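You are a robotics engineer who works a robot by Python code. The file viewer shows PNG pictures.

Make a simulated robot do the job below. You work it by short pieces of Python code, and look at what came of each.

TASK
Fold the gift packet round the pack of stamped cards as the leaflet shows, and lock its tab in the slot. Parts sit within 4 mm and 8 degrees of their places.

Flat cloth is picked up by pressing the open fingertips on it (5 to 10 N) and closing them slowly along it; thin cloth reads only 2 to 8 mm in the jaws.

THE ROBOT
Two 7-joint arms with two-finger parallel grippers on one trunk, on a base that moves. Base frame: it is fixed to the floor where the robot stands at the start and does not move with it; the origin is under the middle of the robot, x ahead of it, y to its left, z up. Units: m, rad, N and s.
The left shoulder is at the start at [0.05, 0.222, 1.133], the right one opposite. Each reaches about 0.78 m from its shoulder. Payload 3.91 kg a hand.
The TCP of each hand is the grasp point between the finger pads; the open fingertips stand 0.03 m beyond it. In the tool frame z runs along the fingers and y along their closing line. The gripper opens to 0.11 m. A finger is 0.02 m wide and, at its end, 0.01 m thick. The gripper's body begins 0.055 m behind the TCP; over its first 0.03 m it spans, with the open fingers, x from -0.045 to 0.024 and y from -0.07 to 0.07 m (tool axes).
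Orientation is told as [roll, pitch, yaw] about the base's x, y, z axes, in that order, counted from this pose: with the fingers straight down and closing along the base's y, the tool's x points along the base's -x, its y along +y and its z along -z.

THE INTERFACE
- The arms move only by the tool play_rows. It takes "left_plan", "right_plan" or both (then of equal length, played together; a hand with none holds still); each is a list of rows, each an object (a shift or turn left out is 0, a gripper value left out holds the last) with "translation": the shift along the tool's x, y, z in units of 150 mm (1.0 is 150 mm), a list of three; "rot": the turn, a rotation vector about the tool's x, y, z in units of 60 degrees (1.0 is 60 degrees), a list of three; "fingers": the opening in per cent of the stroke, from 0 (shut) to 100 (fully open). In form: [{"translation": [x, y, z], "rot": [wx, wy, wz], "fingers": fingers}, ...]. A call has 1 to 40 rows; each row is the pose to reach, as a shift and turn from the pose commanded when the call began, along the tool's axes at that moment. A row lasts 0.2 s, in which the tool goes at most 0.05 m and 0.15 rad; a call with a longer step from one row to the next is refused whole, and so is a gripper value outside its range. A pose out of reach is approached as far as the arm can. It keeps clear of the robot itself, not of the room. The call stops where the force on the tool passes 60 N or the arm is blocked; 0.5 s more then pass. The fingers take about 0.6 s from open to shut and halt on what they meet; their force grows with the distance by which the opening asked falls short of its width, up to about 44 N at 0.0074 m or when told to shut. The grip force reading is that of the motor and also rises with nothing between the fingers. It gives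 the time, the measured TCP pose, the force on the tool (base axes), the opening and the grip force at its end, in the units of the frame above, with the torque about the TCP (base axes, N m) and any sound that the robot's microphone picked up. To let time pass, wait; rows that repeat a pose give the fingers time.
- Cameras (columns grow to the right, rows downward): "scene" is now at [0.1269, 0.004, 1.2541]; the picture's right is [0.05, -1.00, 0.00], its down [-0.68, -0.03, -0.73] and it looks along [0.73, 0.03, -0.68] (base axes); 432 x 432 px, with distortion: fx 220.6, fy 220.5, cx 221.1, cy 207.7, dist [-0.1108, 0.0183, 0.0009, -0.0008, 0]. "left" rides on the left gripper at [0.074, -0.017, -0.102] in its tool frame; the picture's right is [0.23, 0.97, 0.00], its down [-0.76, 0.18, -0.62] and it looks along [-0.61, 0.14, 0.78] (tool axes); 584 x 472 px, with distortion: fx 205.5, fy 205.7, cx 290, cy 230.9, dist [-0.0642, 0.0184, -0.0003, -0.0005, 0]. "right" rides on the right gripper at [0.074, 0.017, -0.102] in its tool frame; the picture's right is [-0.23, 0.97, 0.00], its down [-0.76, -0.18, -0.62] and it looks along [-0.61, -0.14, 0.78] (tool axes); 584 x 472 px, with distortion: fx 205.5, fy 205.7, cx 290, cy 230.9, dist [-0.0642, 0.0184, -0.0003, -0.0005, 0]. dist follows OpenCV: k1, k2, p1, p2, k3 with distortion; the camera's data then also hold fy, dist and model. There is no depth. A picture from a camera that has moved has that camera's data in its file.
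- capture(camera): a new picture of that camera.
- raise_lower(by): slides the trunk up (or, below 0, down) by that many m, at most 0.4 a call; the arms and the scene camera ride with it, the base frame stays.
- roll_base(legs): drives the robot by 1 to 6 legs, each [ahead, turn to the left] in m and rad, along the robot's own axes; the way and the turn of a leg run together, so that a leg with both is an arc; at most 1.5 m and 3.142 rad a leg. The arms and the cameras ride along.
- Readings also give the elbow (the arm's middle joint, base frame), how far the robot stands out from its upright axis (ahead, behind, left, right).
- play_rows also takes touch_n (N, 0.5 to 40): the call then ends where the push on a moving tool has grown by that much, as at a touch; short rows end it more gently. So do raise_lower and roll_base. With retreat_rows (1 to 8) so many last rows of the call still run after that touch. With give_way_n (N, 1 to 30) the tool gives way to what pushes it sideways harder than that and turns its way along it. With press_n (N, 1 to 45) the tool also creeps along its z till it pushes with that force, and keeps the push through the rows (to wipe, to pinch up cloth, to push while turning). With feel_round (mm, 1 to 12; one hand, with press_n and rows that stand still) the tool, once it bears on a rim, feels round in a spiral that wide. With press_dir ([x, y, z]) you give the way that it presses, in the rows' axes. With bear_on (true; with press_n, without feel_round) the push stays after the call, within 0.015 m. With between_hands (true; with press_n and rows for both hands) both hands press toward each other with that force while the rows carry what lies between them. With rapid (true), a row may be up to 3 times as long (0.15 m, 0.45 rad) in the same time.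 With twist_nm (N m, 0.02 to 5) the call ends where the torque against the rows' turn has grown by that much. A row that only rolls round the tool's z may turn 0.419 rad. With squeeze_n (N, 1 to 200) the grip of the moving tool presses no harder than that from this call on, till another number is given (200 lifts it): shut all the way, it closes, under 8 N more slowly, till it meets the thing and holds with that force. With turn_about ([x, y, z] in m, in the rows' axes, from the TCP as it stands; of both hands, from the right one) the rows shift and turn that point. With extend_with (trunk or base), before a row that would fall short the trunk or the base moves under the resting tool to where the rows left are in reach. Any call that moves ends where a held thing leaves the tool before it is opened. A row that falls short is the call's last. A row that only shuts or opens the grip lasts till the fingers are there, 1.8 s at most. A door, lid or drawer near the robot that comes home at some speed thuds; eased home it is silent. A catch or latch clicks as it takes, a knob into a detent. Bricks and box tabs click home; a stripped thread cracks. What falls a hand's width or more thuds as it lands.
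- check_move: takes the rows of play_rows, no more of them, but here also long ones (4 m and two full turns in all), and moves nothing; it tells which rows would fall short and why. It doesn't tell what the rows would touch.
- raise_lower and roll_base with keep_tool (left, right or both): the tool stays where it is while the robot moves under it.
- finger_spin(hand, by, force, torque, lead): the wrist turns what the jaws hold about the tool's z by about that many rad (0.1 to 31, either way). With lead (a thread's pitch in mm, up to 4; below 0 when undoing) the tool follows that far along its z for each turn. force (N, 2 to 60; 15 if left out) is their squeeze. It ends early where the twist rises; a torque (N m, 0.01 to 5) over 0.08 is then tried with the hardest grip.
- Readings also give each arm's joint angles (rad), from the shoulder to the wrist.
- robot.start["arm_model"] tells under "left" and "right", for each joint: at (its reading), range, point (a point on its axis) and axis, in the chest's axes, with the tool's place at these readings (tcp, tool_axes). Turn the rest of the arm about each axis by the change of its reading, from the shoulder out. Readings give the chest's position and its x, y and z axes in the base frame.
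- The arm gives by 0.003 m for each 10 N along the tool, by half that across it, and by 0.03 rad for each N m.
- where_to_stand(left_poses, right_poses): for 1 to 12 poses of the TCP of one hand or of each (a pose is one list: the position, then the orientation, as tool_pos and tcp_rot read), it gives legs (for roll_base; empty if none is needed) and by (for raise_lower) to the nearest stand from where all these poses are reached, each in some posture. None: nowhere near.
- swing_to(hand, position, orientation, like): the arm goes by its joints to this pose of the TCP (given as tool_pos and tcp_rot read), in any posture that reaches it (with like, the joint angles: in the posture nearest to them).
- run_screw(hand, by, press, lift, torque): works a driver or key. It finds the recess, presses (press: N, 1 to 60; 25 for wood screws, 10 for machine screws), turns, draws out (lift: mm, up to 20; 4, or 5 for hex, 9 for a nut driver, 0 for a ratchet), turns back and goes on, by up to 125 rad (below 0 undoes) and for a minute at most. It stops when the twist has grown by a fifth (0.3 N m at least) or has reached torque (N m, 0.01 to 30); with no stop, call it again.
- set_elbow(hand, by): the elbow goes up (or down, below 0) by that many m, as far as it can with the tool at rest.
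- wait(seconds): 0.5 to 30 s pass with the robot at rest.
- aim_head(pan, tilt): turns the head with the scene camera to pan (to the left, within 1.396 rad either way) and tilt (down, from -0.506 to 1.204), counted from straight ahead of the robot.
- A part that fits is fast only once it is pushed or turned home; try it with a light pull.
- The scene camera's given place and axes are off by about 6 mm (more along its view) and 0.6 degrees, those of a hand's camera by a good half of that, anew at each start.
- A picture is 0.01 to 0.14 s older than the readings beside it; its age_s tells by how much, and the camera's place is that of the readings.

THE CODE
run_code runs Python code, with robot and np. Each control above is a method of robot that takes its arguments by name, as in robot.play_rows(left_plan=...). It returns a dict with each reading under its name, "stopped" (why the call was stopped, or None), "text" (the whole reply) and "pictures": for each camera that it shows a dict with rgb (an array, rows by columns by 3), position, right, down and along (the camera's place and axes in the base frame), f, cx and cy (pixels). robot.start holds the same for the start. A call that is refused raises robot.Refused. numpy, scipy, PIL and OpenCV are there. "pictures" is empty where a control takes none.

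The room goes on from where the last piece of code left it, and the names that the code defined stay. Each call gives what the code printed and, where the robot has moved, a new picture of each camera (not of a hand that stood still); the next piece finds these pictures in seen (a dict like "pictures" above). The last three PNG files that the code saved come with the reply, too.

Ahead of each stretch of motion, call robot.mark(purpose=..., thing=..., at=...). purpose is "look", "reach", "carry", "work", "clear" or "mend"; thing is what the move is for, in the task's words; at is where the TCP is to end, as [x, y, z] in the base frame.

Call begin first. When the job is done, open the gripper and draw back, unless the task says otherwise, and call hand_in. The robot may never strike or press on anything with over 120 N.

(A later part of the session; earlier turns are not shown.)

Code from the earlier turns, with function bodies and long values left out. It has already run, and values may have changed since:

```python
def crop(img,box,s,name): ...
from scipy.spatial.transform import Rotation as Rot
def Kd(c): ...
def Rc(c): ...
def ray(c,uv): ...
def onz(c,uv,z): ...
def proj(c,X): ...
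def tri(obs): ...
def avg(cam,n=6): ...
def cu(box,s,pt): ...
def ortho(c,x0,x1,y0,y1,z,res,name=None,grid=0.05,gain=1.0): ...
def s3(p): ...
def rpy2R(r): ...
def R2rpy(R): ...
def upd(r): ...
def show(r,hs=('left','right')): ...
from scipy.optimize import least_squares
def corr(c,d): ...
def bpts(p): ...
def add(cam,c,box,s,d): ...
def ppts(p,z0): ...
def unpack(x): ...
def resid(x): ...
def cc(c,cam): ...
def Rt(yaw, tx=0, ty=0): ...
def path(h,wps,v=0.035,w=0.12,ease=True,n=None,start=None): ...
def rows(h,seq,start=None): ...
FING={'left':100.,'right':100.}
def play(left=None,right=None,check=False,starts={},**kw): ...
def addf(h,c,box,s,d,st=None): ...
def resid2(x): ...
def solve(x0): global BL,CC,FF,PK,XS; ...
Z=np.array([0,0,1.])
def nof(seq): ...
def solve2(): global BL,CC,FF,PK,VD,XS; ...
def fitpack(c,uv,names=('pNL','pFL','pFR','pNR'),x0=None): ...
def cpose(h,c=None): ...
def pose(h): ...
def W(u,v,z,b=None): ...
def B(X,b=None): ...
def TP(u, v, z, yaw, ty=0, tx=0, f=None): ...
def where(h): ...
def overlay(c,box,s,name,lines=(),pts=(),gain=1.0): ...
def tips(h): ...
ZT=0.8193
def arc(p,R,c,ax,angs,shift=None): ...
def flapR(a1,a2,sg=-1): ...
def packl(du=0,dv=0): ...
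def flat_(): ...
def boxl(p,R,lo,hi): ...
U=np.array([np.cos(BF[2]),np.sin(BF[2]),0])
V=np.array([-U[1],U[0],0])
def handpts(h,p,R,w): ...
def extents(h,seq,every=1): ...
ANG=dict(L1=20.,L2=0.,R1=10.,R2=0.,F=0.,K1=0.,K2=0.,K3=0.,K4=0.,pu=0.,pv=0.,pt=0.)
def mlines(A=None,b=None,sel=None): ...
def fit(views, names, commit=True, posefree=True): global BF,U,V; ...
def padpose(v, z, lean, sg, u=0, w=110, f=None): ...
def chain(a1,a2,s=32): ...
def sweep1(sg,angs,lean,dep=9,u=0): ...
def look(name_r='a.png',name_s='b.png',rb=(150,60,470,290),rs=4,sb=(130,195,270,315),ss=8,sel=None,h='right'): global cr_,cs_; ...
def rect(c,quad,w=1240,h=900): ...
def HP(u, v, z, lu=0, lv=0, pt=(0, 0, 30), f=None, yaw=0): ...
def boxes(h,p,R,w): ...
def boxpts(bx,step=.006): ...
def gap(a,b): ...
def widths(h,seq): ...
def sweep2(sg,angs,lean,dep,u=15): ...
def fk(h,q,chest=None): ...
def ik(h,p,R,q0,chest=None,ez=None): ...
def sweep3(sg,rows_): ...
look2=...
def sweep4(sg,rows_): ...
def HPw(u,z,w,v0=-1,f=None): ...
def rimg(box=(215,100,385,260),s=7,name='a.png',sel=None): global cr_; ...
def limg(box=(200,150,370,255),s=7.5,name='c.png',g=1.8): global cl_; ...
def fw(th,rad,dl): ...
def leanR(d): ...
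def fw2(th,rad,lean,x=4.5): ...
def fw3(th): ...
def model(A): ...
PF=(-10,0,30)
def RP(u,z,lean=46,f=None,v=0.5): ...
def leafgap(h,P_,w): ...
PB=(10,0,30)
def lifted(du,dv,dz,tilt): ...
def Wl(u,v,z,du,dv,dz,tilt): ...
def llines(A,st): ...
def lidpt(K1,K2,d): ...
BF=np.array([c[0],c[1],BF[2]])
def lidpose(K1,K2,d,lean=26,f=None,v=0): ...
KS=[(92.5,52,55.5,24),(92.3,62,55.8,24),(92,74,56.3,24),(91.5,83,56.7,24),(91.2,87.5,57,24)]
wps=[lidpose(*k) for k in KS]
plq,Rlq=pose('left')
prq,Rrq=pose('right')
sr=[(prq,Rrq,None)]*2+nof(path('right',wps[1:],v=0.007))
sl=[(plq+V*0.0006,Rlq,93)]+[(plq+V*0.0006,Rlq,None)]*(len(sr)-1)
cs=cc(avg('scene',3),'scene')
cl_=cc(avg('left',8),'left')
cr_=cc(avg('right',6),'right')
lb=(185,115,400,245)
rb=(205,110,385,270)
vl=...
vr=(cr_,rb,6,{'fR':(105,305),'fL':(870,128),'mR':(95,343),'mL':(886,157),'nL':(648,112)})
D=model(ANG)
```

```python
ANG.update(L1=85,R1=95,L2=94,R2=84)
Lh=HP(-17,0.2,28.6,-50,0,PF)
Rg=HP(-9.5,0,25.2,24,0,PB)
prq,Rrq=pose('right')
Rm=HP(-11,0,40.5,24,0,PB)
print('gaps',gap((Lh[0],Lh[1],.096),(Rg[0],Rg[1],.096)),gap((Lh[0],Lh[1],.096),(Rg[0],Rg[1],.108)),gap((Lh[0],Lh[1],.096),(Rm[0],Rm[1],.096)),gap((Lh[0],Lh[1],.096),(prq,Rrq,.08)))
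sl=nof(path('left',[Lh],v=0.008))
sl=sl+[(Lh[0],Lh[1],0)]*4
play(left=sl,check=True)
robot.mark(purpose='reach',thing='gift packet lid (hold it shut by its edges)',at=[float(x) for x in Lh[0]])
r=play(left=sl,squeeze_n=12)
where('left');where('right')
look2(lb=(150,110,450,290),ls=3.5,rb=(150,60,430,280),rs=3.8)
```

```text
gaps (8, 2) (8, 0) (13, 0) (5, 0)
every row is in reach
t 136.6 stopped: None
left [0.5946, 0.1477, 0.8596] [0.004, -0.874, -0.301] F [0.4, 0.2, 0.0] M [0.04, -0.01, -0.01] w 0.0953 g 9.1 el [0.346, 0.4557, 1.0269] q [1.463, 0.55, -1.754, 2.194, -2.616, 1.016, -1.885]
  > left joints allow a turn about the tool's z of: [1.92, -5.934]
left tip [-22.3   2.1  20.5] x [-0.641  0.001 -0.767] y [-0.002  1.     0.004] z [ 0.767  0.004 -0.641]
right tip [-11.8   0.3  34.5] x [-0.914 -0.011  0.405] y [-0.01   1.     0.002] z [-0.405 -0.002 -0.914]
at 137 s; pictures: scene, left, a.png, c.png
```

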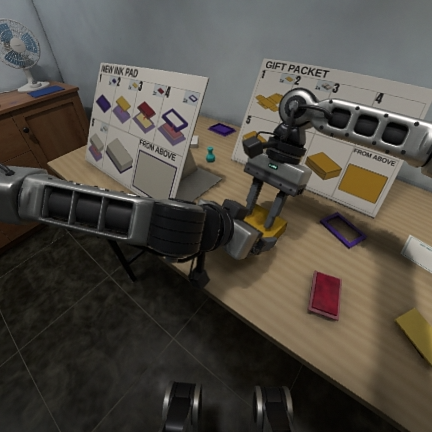

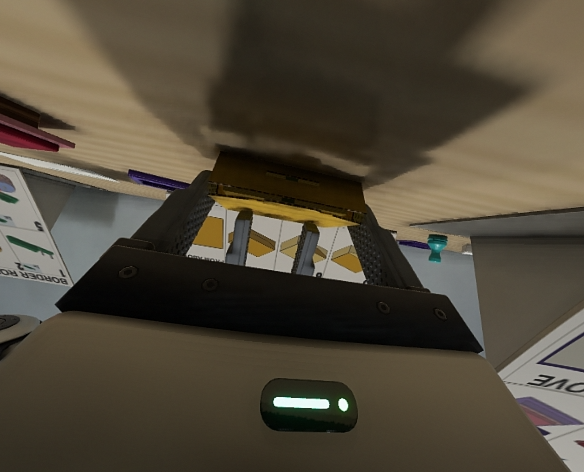

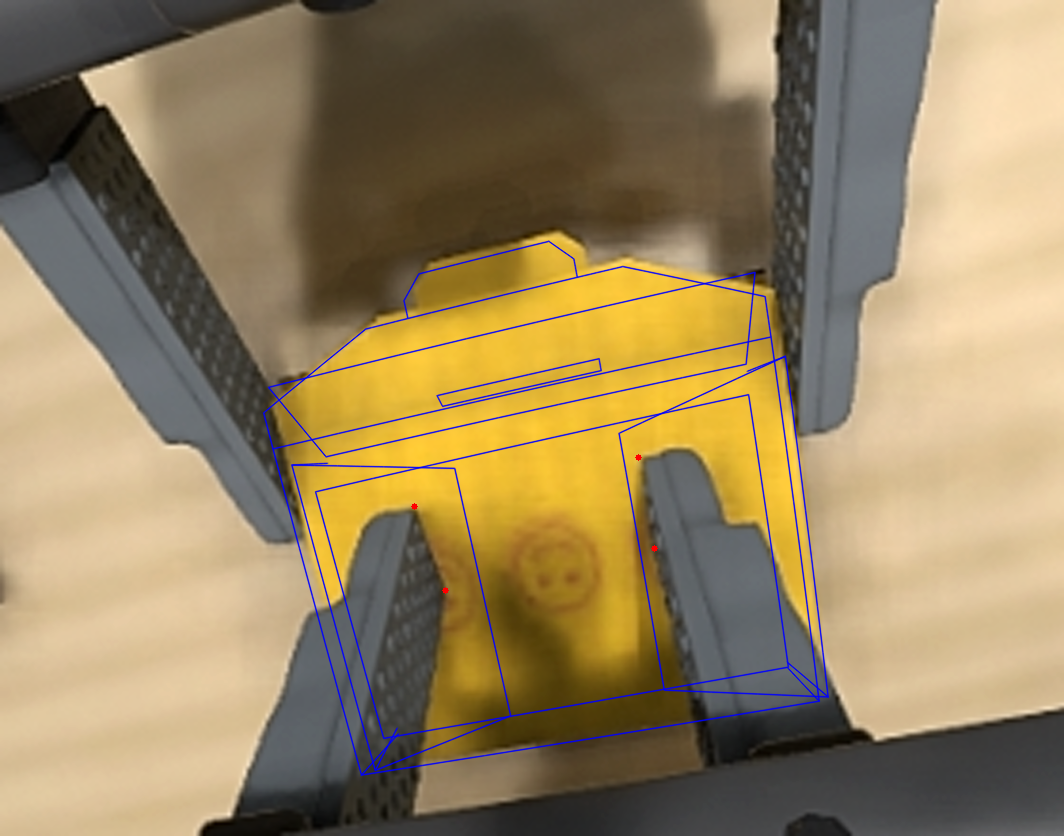

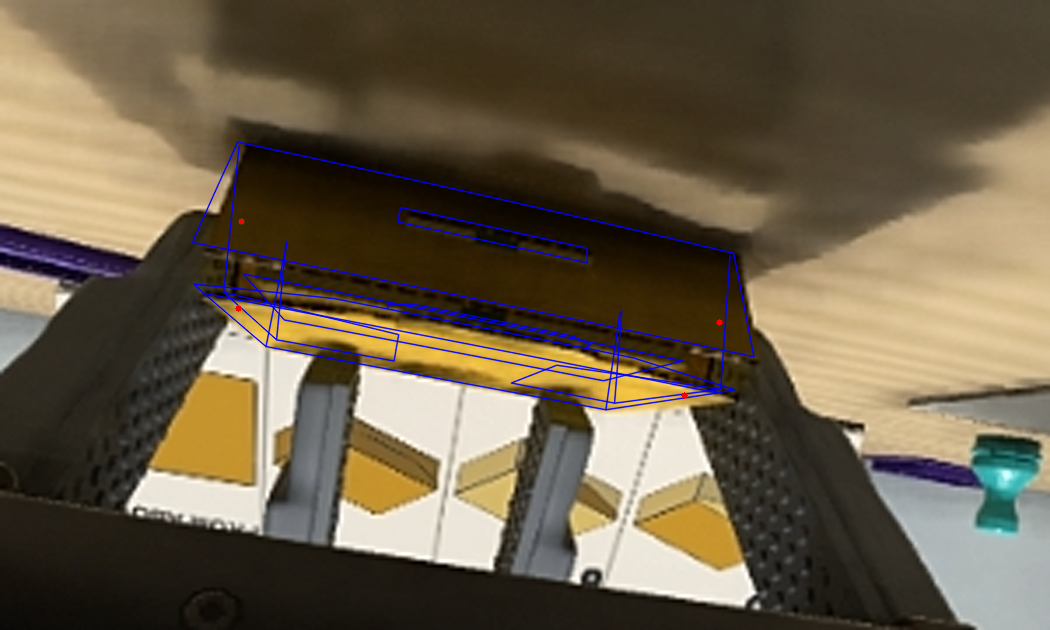

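```python
Rm=HP(-11,1.5,40.8,24,0,PB);Rg=HP(-8.5,1.7,25.5,24,0,PB)
prq,Rrq=pose('right')
up=(prq+Z*0.0022+U*0.002,Rrq,98)
sr=[up]+nof(path('right',[Rm],v=0.003,n=4,ease=False,start=up[:2]))
robot.mark(purpose='reach',thing='gift packet lid (grip by its edges)',at=[float(x) for x in Rg[0]])
r=play(right=sr);FING['right']=98
print(r['right_gripper_width'])
if r['right_gripper_width']>0.104:
    sr=nof(path('right',[Rg],v=0.006,n=4))
    r=play(right=sr);where('right')
    look2(lb=(150,110,450,290),ls=3.5,rb=(150,60,430,280),rs=3.8)
```

```text
t 138.0 stopped: None
right [0.6499, 0.1317, 0.8832] [-0.002, 0.422, -0.293] F [0.2, 0.4, -0.1] M [0.0, 0.03, -0.02] w 0.1072 g 0.1 el [0.6405, -0.1656, 1.0596] q [1.569, 0.428, -1.571, 1.365, -1.152, 1.539, -1.499]
  > right joints allow a turn about the tool's z of: [4.887, -1.571]
0.1072
t 139.0 stopped: None
right [0.6518, 0.1319, 0.8695] [-0.003, 0.421, -0.304] F [0.6, -1.0, -0.1] M [-0.03, 0.04, -0.01] w 0.1072 g 0.0 el [0.6413, -0.1686, 1.05] q [1.545, 0.429, -1.58, 1.356, -1.169, 1.518, -1.511]
  > right joints allow a turn about the tool's z of: [4.887, -1.396]
right tip [ 0.3  1.3 21.7] x [-0.912  0.003  0.409] y [ 0.003  1.    -0.002] z [-0.409 -0.    -0.912]
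at 139 s; pictures: scene, right, a.png, c.png
```

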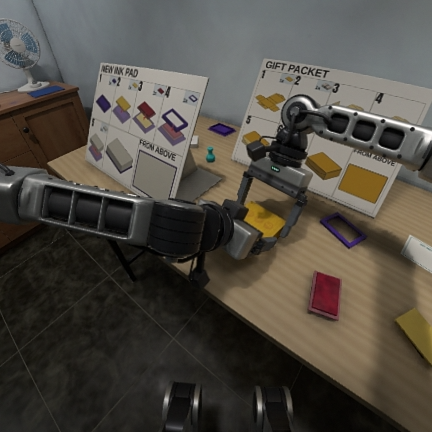

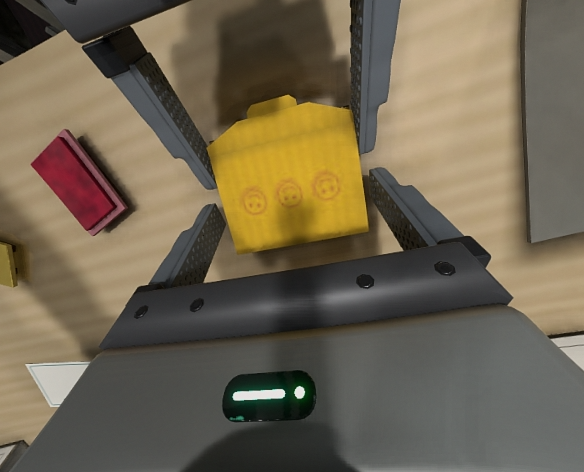

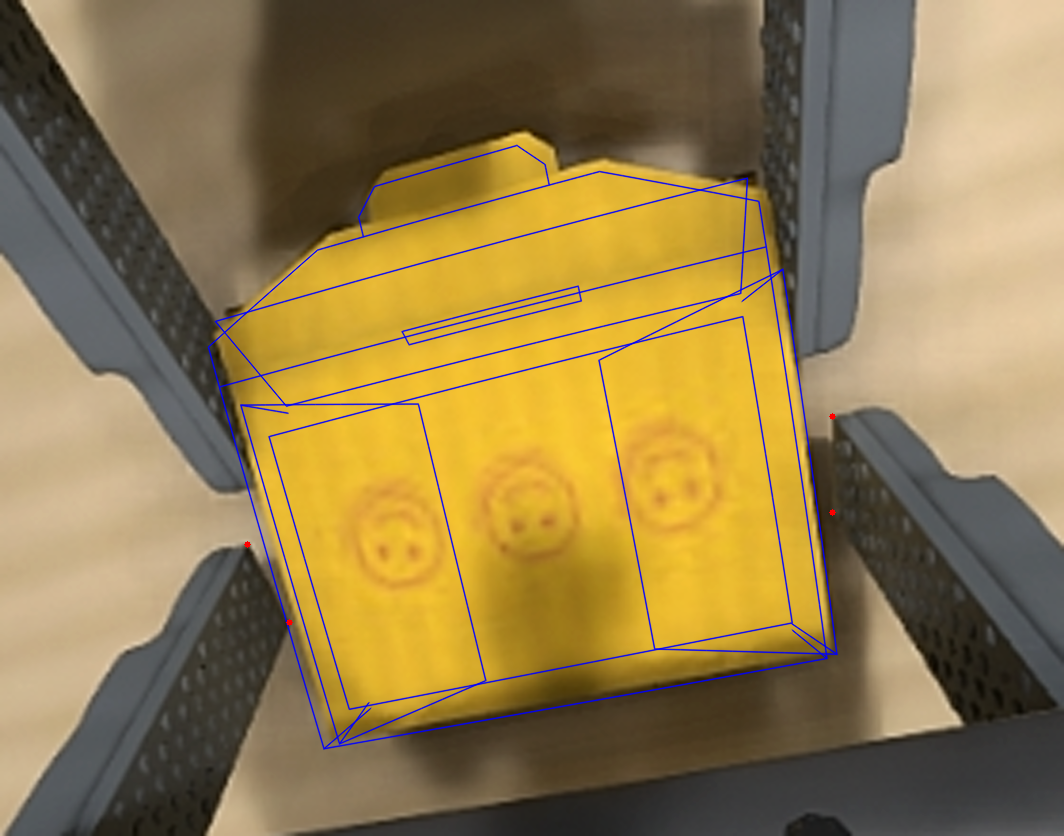

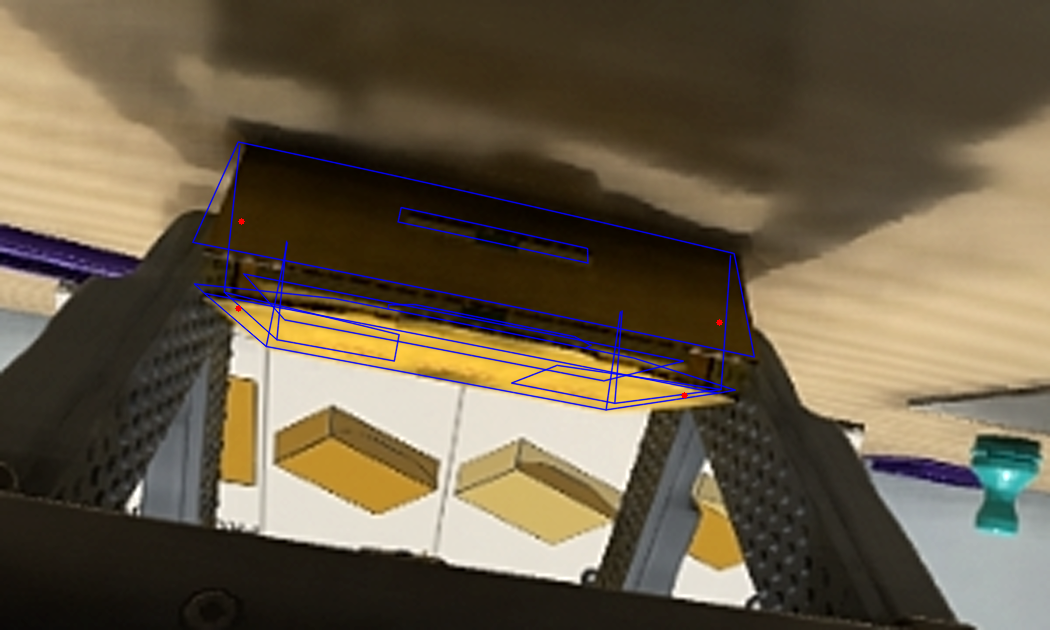

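```python
prq,Rrq=pose('right')
r=play(right=[(prq+V*0.0003,Rrq,0)]*5,squeeze_n=15)
print(r['left_contact_force'],r['left_gripper_width'])
if 0.092<r['right_gripper_width']<0.098:
    plq,Rlq=pose('left')
    wps=[HP(-38,2,45,-48,0,PF),HP(-56,4,50,-46,0,PF),HP(-60,6,45,-45,0,PF)]
    s0=path('left',wps,v=0.009)
    sl=[(plq,Rlq,97),(plq,Rlq,None)]+nof(s0)
    for i,(p,R,f) in enumerate(sl):
        print(i,B(p+R@np.array(PF)/1e3)[0].round(1),B(p+R@np.array(PB)/1e3)[0].round(1))
    play(left=sl,check=True)
```

```text
t 141.0 stopped: None
right [0.6528, 0.1309, 0.8679] [-0.001, 0.418, -0.303] F [-0.1, -1.0, -0.6] M [-0.03, 0.05, -0.03] w 0.095 g 12.0 el [0.6424, -0.1694, 1.0492] q [1.545, 0.428, -1.581, 1.353, -1.173, 1.518, -1.515]
  > right joints allow a turn about the tool's z of: [4.887, -1.396]
[0.7, 0.0, 0.0] 0.0953
0 [-15.9   2.1  28.1] [-28.7   2.2  12.7]
1 [-15.9   2.1  28.1] [-28.7   2.2  12.7]
2 [-18.    2.   30.4] [-30.9   2.   15.1]
3 [-22.7   1.7  35. ] [-35.7   1.7  19.8]
4 [-29.4   1.7  40.2] [-42.6   1.7  25.2]
5 [-36.6   1.9  44.3] [-49.9   1.9  29.5]
6 [-44.8   2.3  47.6] [-58.4   2.3  32.9]
7 [-53.4   3.3  49.9] [-67.2   3.3  35.4]
8 [-58.2   4.9  48.2] [-72.2   4.9  33.9]
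9 [-60.   6.  45.] [-74.1   6.   30.9]
every row is in reach
at 141 s; pictures: scene, right
```

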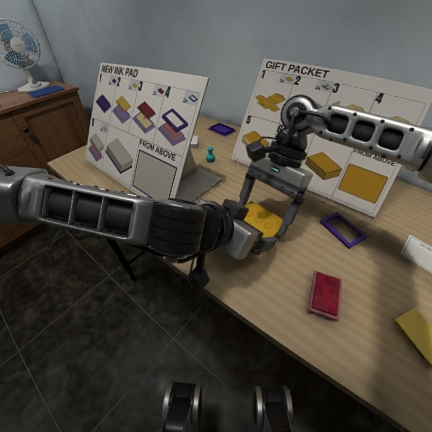

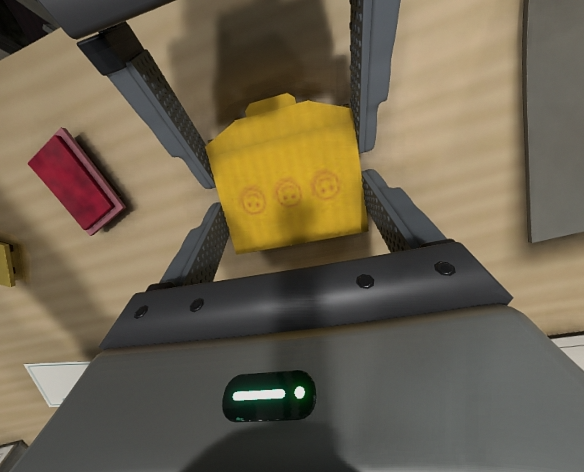

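```python
wps=[HP(-36,2,36,-48,0,PF),HP(-52,4,41,-46,0,PF),HP(-59.5,6.5,38,-45,0,PF)]
s0=nof(path('left',wps,v=0.008))
sl=[(plq,Rlq,97),(plq,Rlq,None)]+s0
k=[i for i,(p,R,f) in enumerate(sl) if B(p+R@np.array(PF)/1e3)[0][0]<-50][0]
sl[k]=(sl[k][0],sl[k][1],2)
print(k,len(sl))
robot.mark(purpose='reach',thing='tab of the gift packet',at=[float(x) for x in sl[-1][0]])
r=play(left=sl);FING['left']=2
where('left');where('right')
cl_=cc(avg('left',8),'left');cr_=cc(avg('right',6),'right')
lb=(195,140,395,260);rb=(195,60,375,200)
overlay(cl_,lb,6,'c.png',[],tips('left'),1.8);overlay(cr_,rb,6,'a.png',[],[],1.2)
```

```text
7 10
t 143.7 stopped: None
left [0.5559, 0.1643, 0.8743] [0.001, -0.781, -0.295] F [-0.5, 0.6, -0.1] M [-0.01, -0.01, -0.04] w 0.0912 g 0.1 el [0.3278, 0.4703, 1.0507] q [1.543, 0.642, -1.745, 2.328, -2.45, 1.075, -1.923]
  > left joints allow a turn about the tool's z of: [2.094, -6.109]
left tip [-66.3   5.1  32.3] x [-0.71   0.    -0.704] y [ 0.  1. -0.] z [ 0.704 -0.    -0.71 ]
right tip [ 1.2  2.4 20. ] x [-0.914  0.004  0.406] y [ 0.004  1.    -0.001] z [-0.406  0.001 -0.914]
at 149 s; pictures: scene, left, c.png, a.png
```

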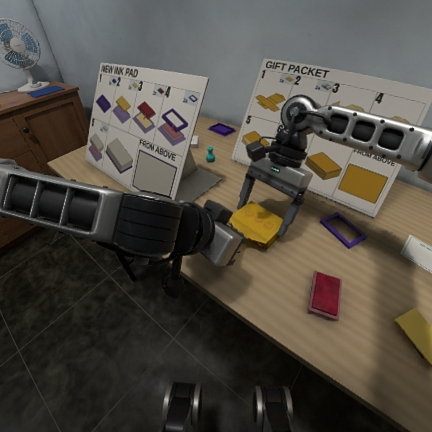

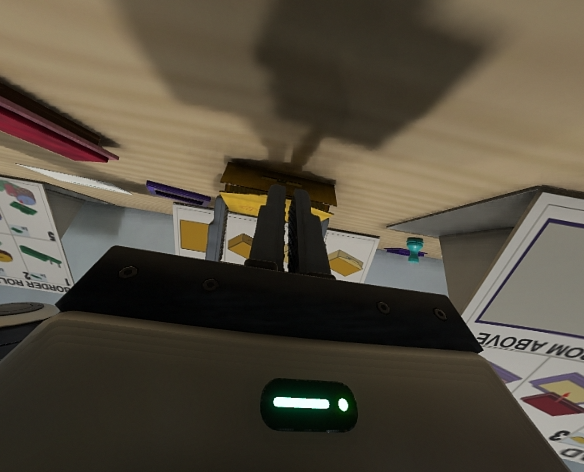

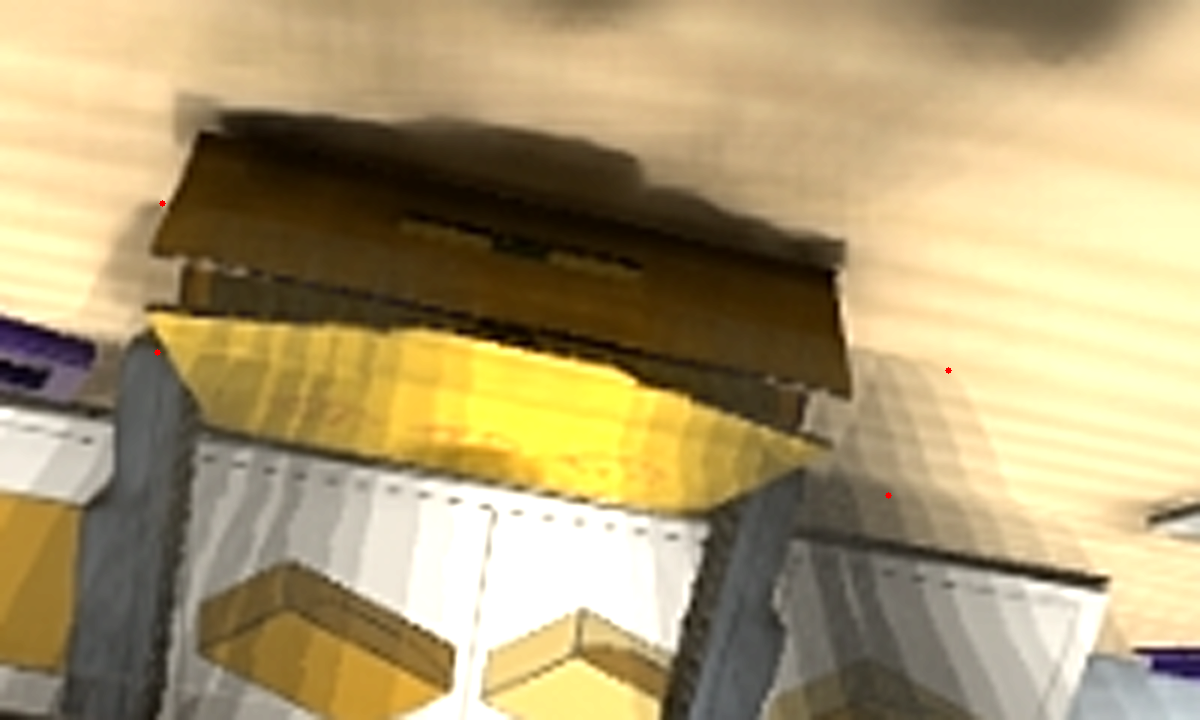

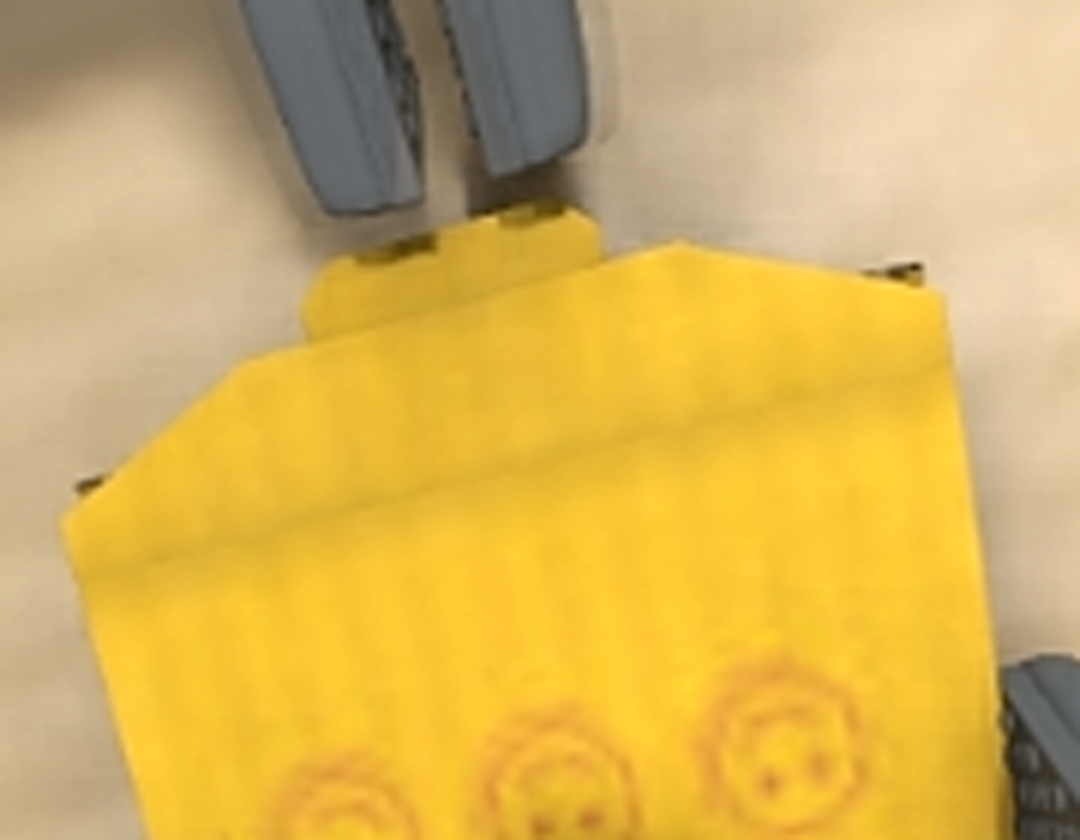

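```python
r=robot.capture(camera='left');print({k:r[k] for k in r if 'gripper' in k or 'force' in k})
cl_=cc(avg('left',8),'left');cr_=cc(avg('right',6),'right')
lb=(205,145,355,240);rb=(195,60,375,200)
overlay(cl_,lb,8,'c.png',[],[],1.8);overlay(cr_,rb,6,'a.png',[],[],1.1)
```

```text
{}
at 149 s; pictures: c.png, a.png
```

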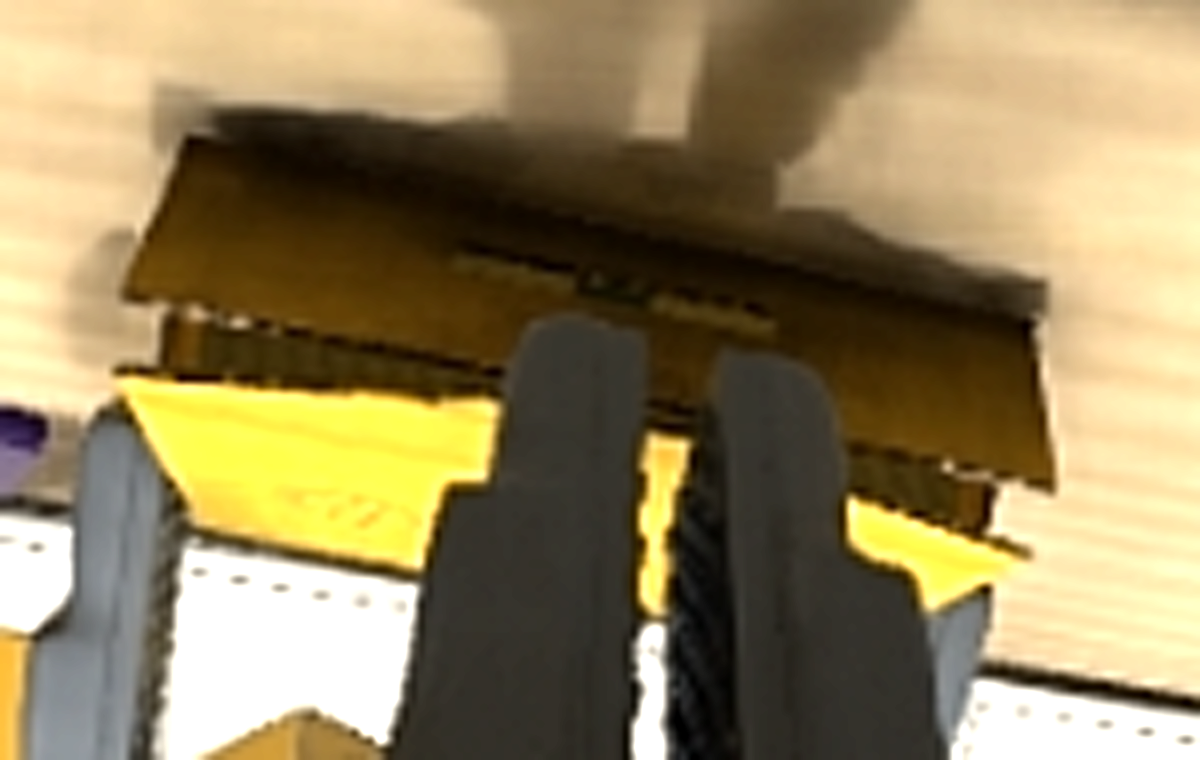

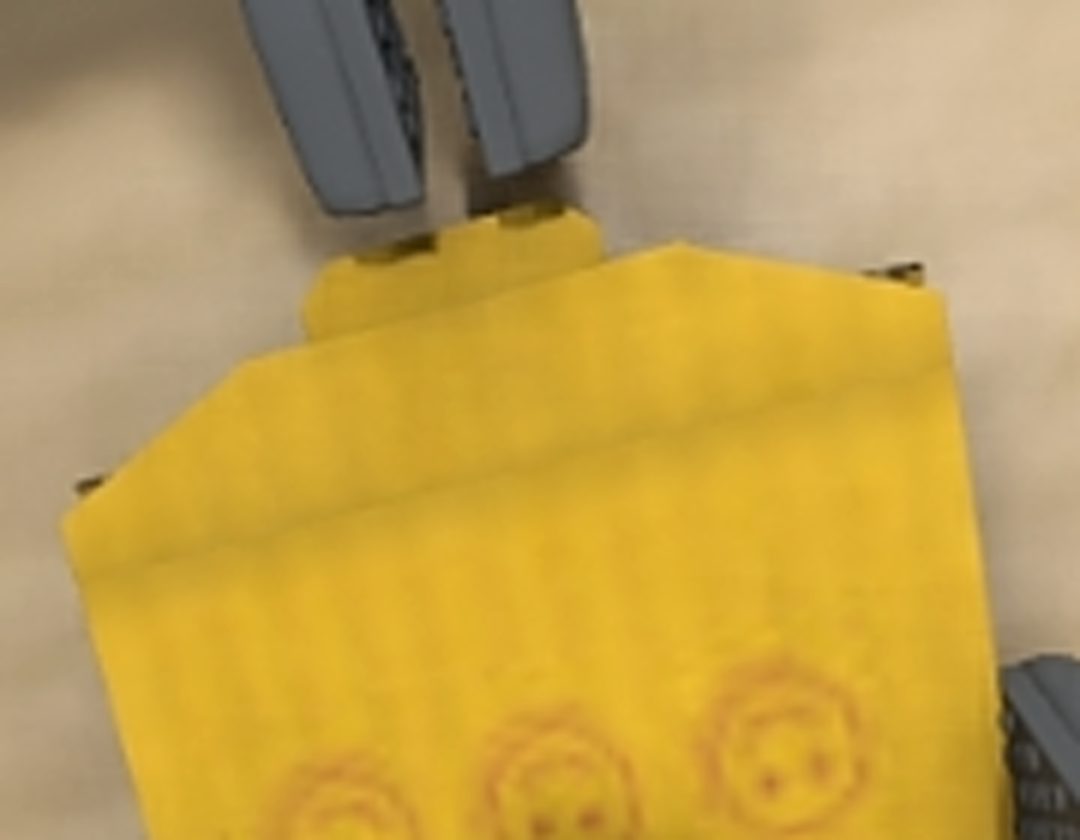

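```python
def fit2(vl,vr,names,tipr=None,commit=True,pri=None,fixb=False):
    # frame: as the left hand sees it. right camera gets a free 6-dof offset; tipr: PF inner corners (-v,+v) in the right crop
    global BF,U,V,DZ,ROFF
    pL,RL=cpose('left',cl_raw)
    def un(x):
        A=dict(ANG);A.update(zip(names,x[11:]));return A,BF+x[:3]*[1e-3,1e-3,1e-2],x[3],x[4:10],x[10]
    def f(x):
        A,b,dz,o,w=un(x);D=model(A);r=[]
        c0=W(0,0,28);Ro=Rot.from_rotvec(o[3:]*1e-2).as_matrix();T=lambda P:(np.array(P)-c0)@Ro.T+c0+o[:3]*1e-3
        c,box,s,d=vl;r+=list(((proj(c,[W(*D[k],b=b)+Z*dz*1e-3 for k in d])-np.array([cu(box,s,p) for p in d.values()]))/.35).ravel())
        c,box,s,d=vr;r+=list(((proj(c,T([W(*D[k],b=b)+Z*dz*1e-3 for k in d]))-np.array([cu(box,s,p) for p in d.values()]))/.35).ravel())
        if tipr is not None:
            r+=list(((proj(c,T([pL+RL@np.array([-.01,sg*w/2e3,.03]) for sg in(-1,1)]))-np.array([cu(box,s,p) for p in tipr]))/.4).ravel())
        r+=list((o-ROFF*0)/[2,2,2,1,1,1]);r+=[(w-4)/5,dz/2];r+=list(x[:3]/(30 if not fixb else 1.5));r+=[(A[k]-ANG[k])/(pri or {}).get(k,60) for k in names]
        return np.array(r)
    s=least_squares(f,np.r_[np.zeros(10),4,[ANG[k] for k in names]],loss='soft_l1')
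    A,b,dz,o,w=un(s.x);sd=np.sqrt(np.diag(np.linalg.pinv(s.jac.T@s.jac)))
    print('shift',B([b[0],b[1],ZT])[0].round(1),'sd',sd[:2].round(1),'dz %.1f+-%.1f turn %.1f'%(dz,sd[3],np.degrees(b[2]-BF[2])),{k:'%.1f+-%.1f'%(A[k],sd[11+i]) for i,k in enumerate(names)},'roff',o.round(1),'w %.1f'%w,'rms %.2f'%np.sqrt(np.mean(s.fun**2)))
    if commit: ANG.update(A);BF=b;U=np.array([np.cos(BF[2]),np.sin(BF[2]),0]);V=np.array([-U[1],U[0],0]);DZ=dz;ROFF=o
    D=model(A);print({k:np.round(D[k],1)[[0,2]].tolist() for k in['kL','lL','nL','yL','fL','s0L','s1L']})
    P=B(pL+RL@np.array(PF)/1e3)[0]-[0,0,dz];print('PF in packet frame',P.round(1));return s
ROFF=np.zeros(6);DZ=0
def shots():
    global cl_,cr_,cl_raw
    cl_raw=avg('left',8);cl_=cc(cl_raw,'left');cr_=cc(avg('right',6),'right')
def ov2(lb,ls,rb,rs,gl=1.8,gr=1.1,lines=True):
    L=[[P+Z*DZ*1e-3 for P in l] for l in mlines()] if lines else []
    c0=W(0,0,28);Ro=Rot.from_rotvec(ROFF[3:]*1e-2).as_matrix();T=lambda P:(np.array(P)-c0)@Ro.T+c0+ROFF[:3]*1e-3
    pL,RL=cpose('left',cl_raw);tp=[pL+RL@np.array([sx*.01,0,.03]) for sx in(1,-1)]
    overlay(cl_,lb,ls,'c.png',L,tp,gl);overlay(cr_,rb,rs,'a.png',[T(l) for l in L],list(T(tp)),gr)
shots()
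vl=(cl_,lb,8,{'eR':(186,137),'eL':(1033,320),'fR':(121,297),'fL':(1056,491),'s0R':(455,240),'s1R':(450,263),'s0L':(772,312),'s1L':(775,337),'mR':(115,372),'mL':(1031,553)})
vr=(cr_,rb,6,{'fR':(77,488),'fL':(921,263),'mR':(60,522),'mL':(943,291),'nR':(245,362),'nL':(681,241),'oR':(309,342),'oL':(606,258),'yR':(332,260),'yL':(568,201),'lR':(80,583),'lL':(952,355)})
s=fit2(vl,vr,['F','K1','K2','K3'],tipr=[(424,203),(492,177)],pri={'K3':2})
ov2(lb,8,(195,60,385,270),4.5)
```

```text
shift [0.6 0.6 0. ] sd [0.4 0.2] dz -0.3+-0.2 turn -0.5 {'F': '60.3+-0.9', 'K1': '93.0+-0.8', 'K2': '86.7+-0.8', 'K3': '2.6+-1.9'} roff [-1.8  2.5 -2.   0.1 -0.5  0.3] w 7.0 rms 1.35
{'kL': [33.0, 29.8], 'lL': [-36.4, 30.1], 'nL': [-53.7, 29.4], 'yL': [-60.8, 29.1], 'fL': [-47.7, 23.7], 's0L': [-38.6, 7.7], 's1L': [-40.5, 11.1]}
PF in packet frame [-59.8   4.1  39.7]
at 149 s; pictures: c.png, a.png
```

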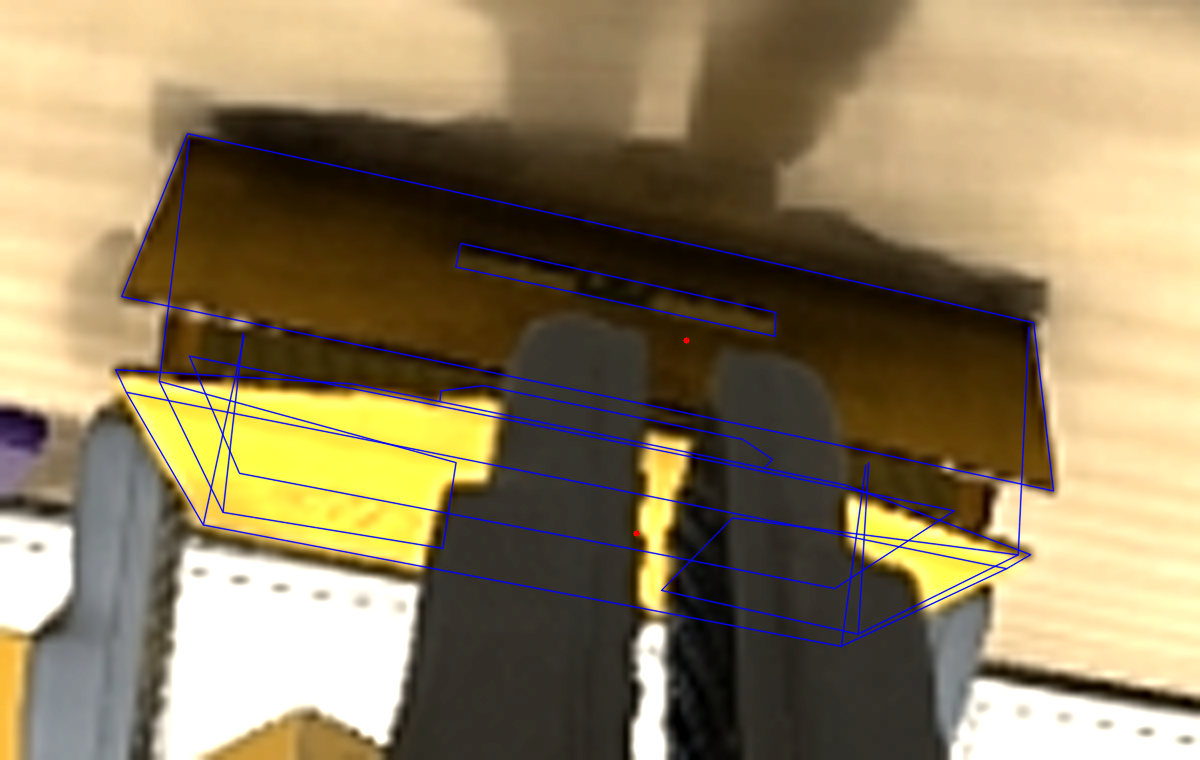

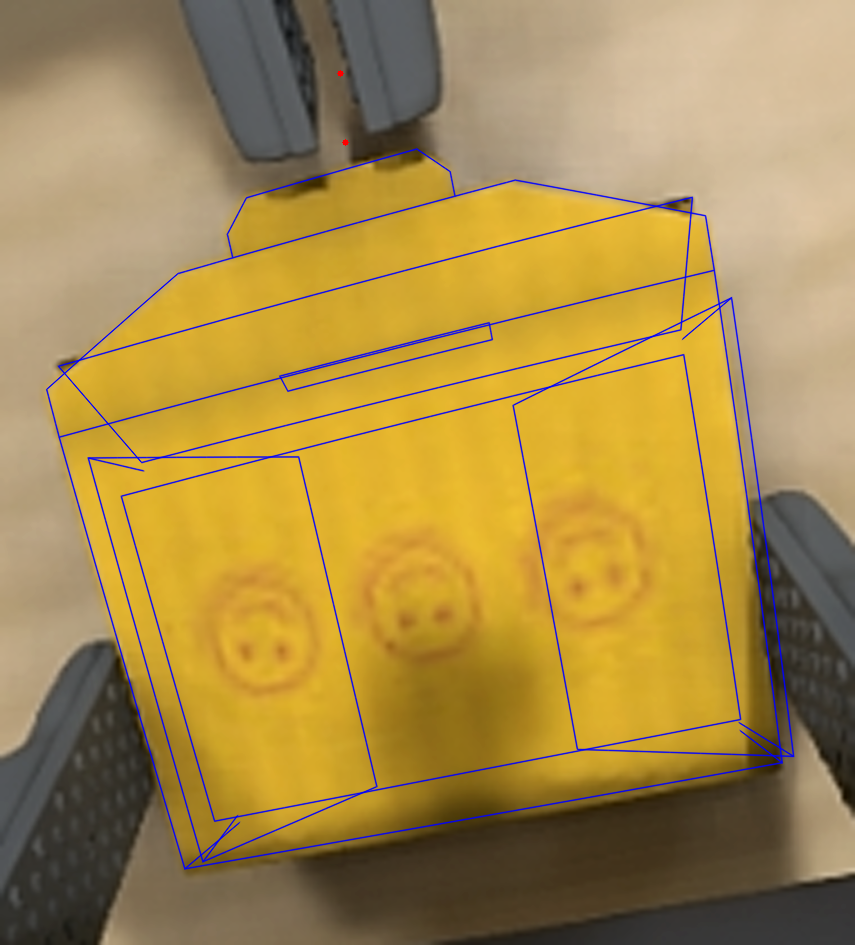

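```python
ANG['K3']=0
def Lpath(pts,v=0.003,vv=3.5,n=None,ease=True):
    return nof(path('left',[HP(p[0],vv,p[1]+DZ,p[2] if len(p)>2 else -45,0,PF) for p in pts],v=v,n=n,ease=ease))
sl=Lpath([(-59.2,32.1),(-58.6,25.7),(-55.9,20.0),(-54.8,18.8)],v=0.003)
print(len(sl));play(left=sl,check=True)
robot.mark(purpose='work',thing='tab of the gift packet (crease it)',at=[float(x) for x in sl[-1][0]])
r=play(left=sl)
shots();ANG.update(K3=25,K4=35)
lb=(195,150,365,260);rb=(205,70,375,190)
ov2(lb,7,rb,6.5,gl=2.2)
pL,RL=cpose('left',cl_raw);print(B(pL+RL@np.array(PF)/1e3)[0]-[0,0,DZ])
```

```text
10
every row is in reach
t 151.5 stopped: None
left [0.5591, 0.1642, 0.8534] [-0.002, -0.782, -0.304] F [-1.8, -0.5, 1.3] M [-0.06, 0.02, -0.02] w 0.0024 g 0.0 el [0.3261, 0.4696, 1.0329] q [1.489, 0.634, -1.775, 2.297, -2.522, 1.047, -1.923]
  > left joints allow a turn about the tool's z of: [2.094, -6.109]
[-57.2536   4.4626  19.3956]
at 152 s; pictures: scene, left, c.png, a.png
```

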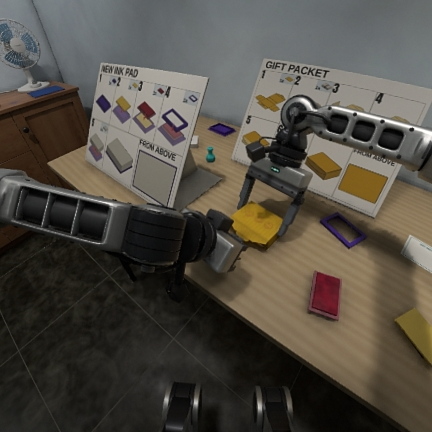

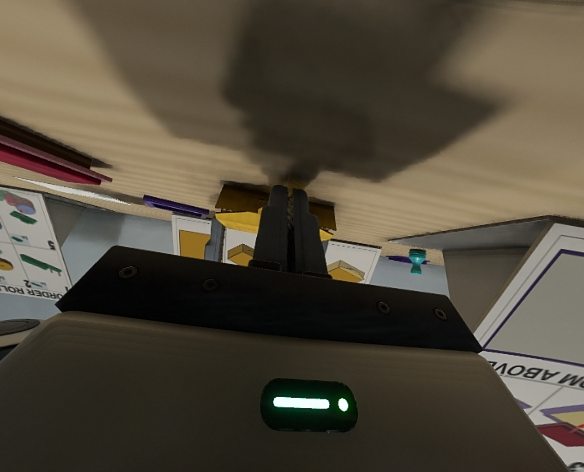

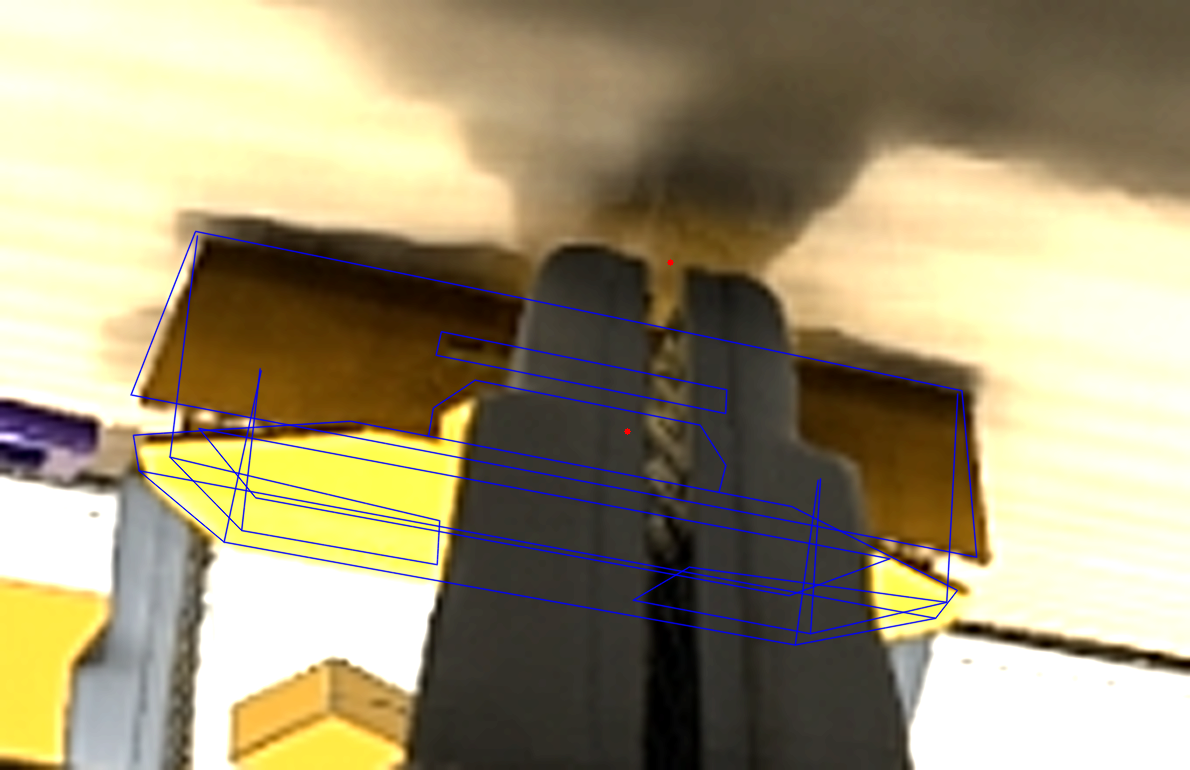

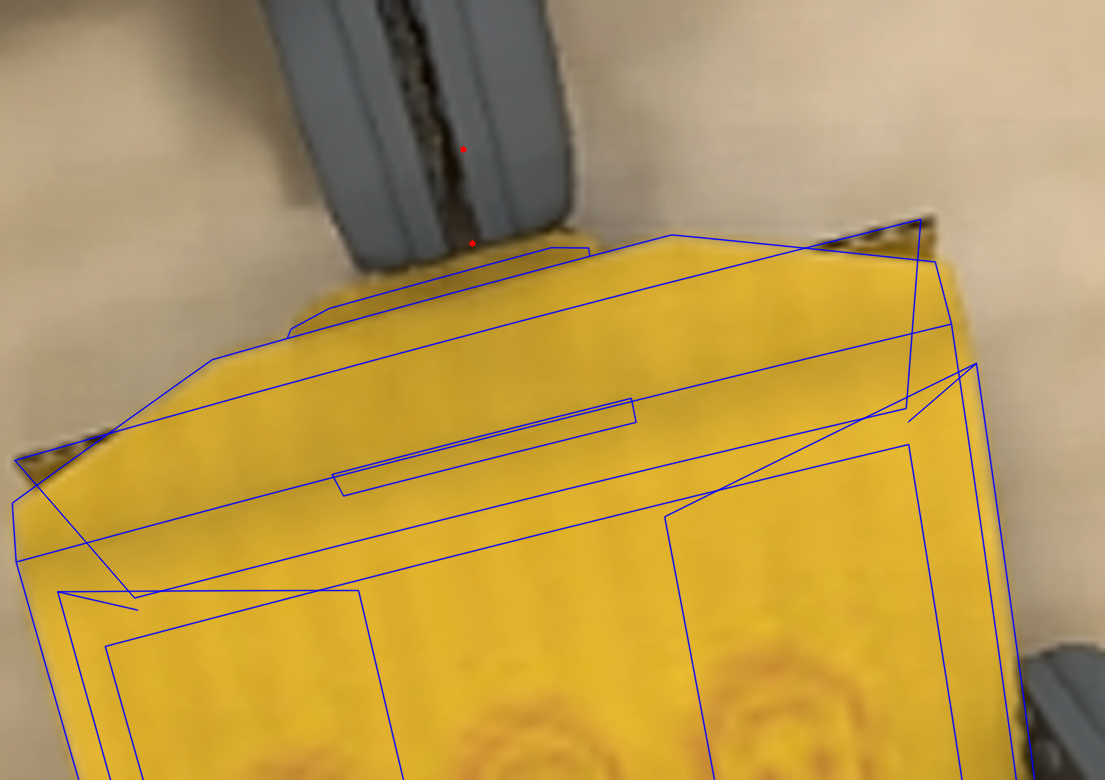

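```python
vl=(cl_,lb,7,{'eR':(205,240),'eL':(968,392),'fR':(138,403),'fL':(992,563),'mR':(138,440),'mL':(968,592),'nR':(352,424),'oR':(436,438),'xR':(443,410)})
vr=(cr_,rb,6.5,{'fR':(18,460),'fL':(935,216),'mR':(14,502),'mL':(948,260),'nR':(213,358),'nL':(675,233),'oR':(290,336),'oL':(598,253),'xR':(295,312),'xL':(592,236),'yR':(330,290),'yL':(565,227)})
s=fit2(vl,vr,['F','K1','K2','K3','K4'],tipr=[(447,257),(472,251)],pri={'K1':.7,'K2':.7})
ov2(lb,7,rb,6.5,gl=2.2)
```

```text
shift [-0.7  1.3  0. ] sd [0.4 0.3] dz 0.4+-0.2 turn 0.1 {'F': '60.3+-0.9', 'K1': '93.4+-0.5', 'K2': '86.6+-0.5', 'K3': '24.7+-1.5', 'K4': '22.0+-2.4'} roff [-0.8  1.5 -1.   1.2 -0.1 -0.3] w 2.5 rms 1.32
{'kL': [32.8, 29.7], 'lL': [-36.6, 29.7], 'nL': [-52.4, 22.4], 'yL': [-57.2, 17.3], 'fL': [-47.7, 23.7], 's0L': [-38.6, 7.7], 's1L': [-40.6, 11.1]}
PF in packet frame [-56.5   3.3  18.7]
at 152 s; pictures: c.png, a.png
```

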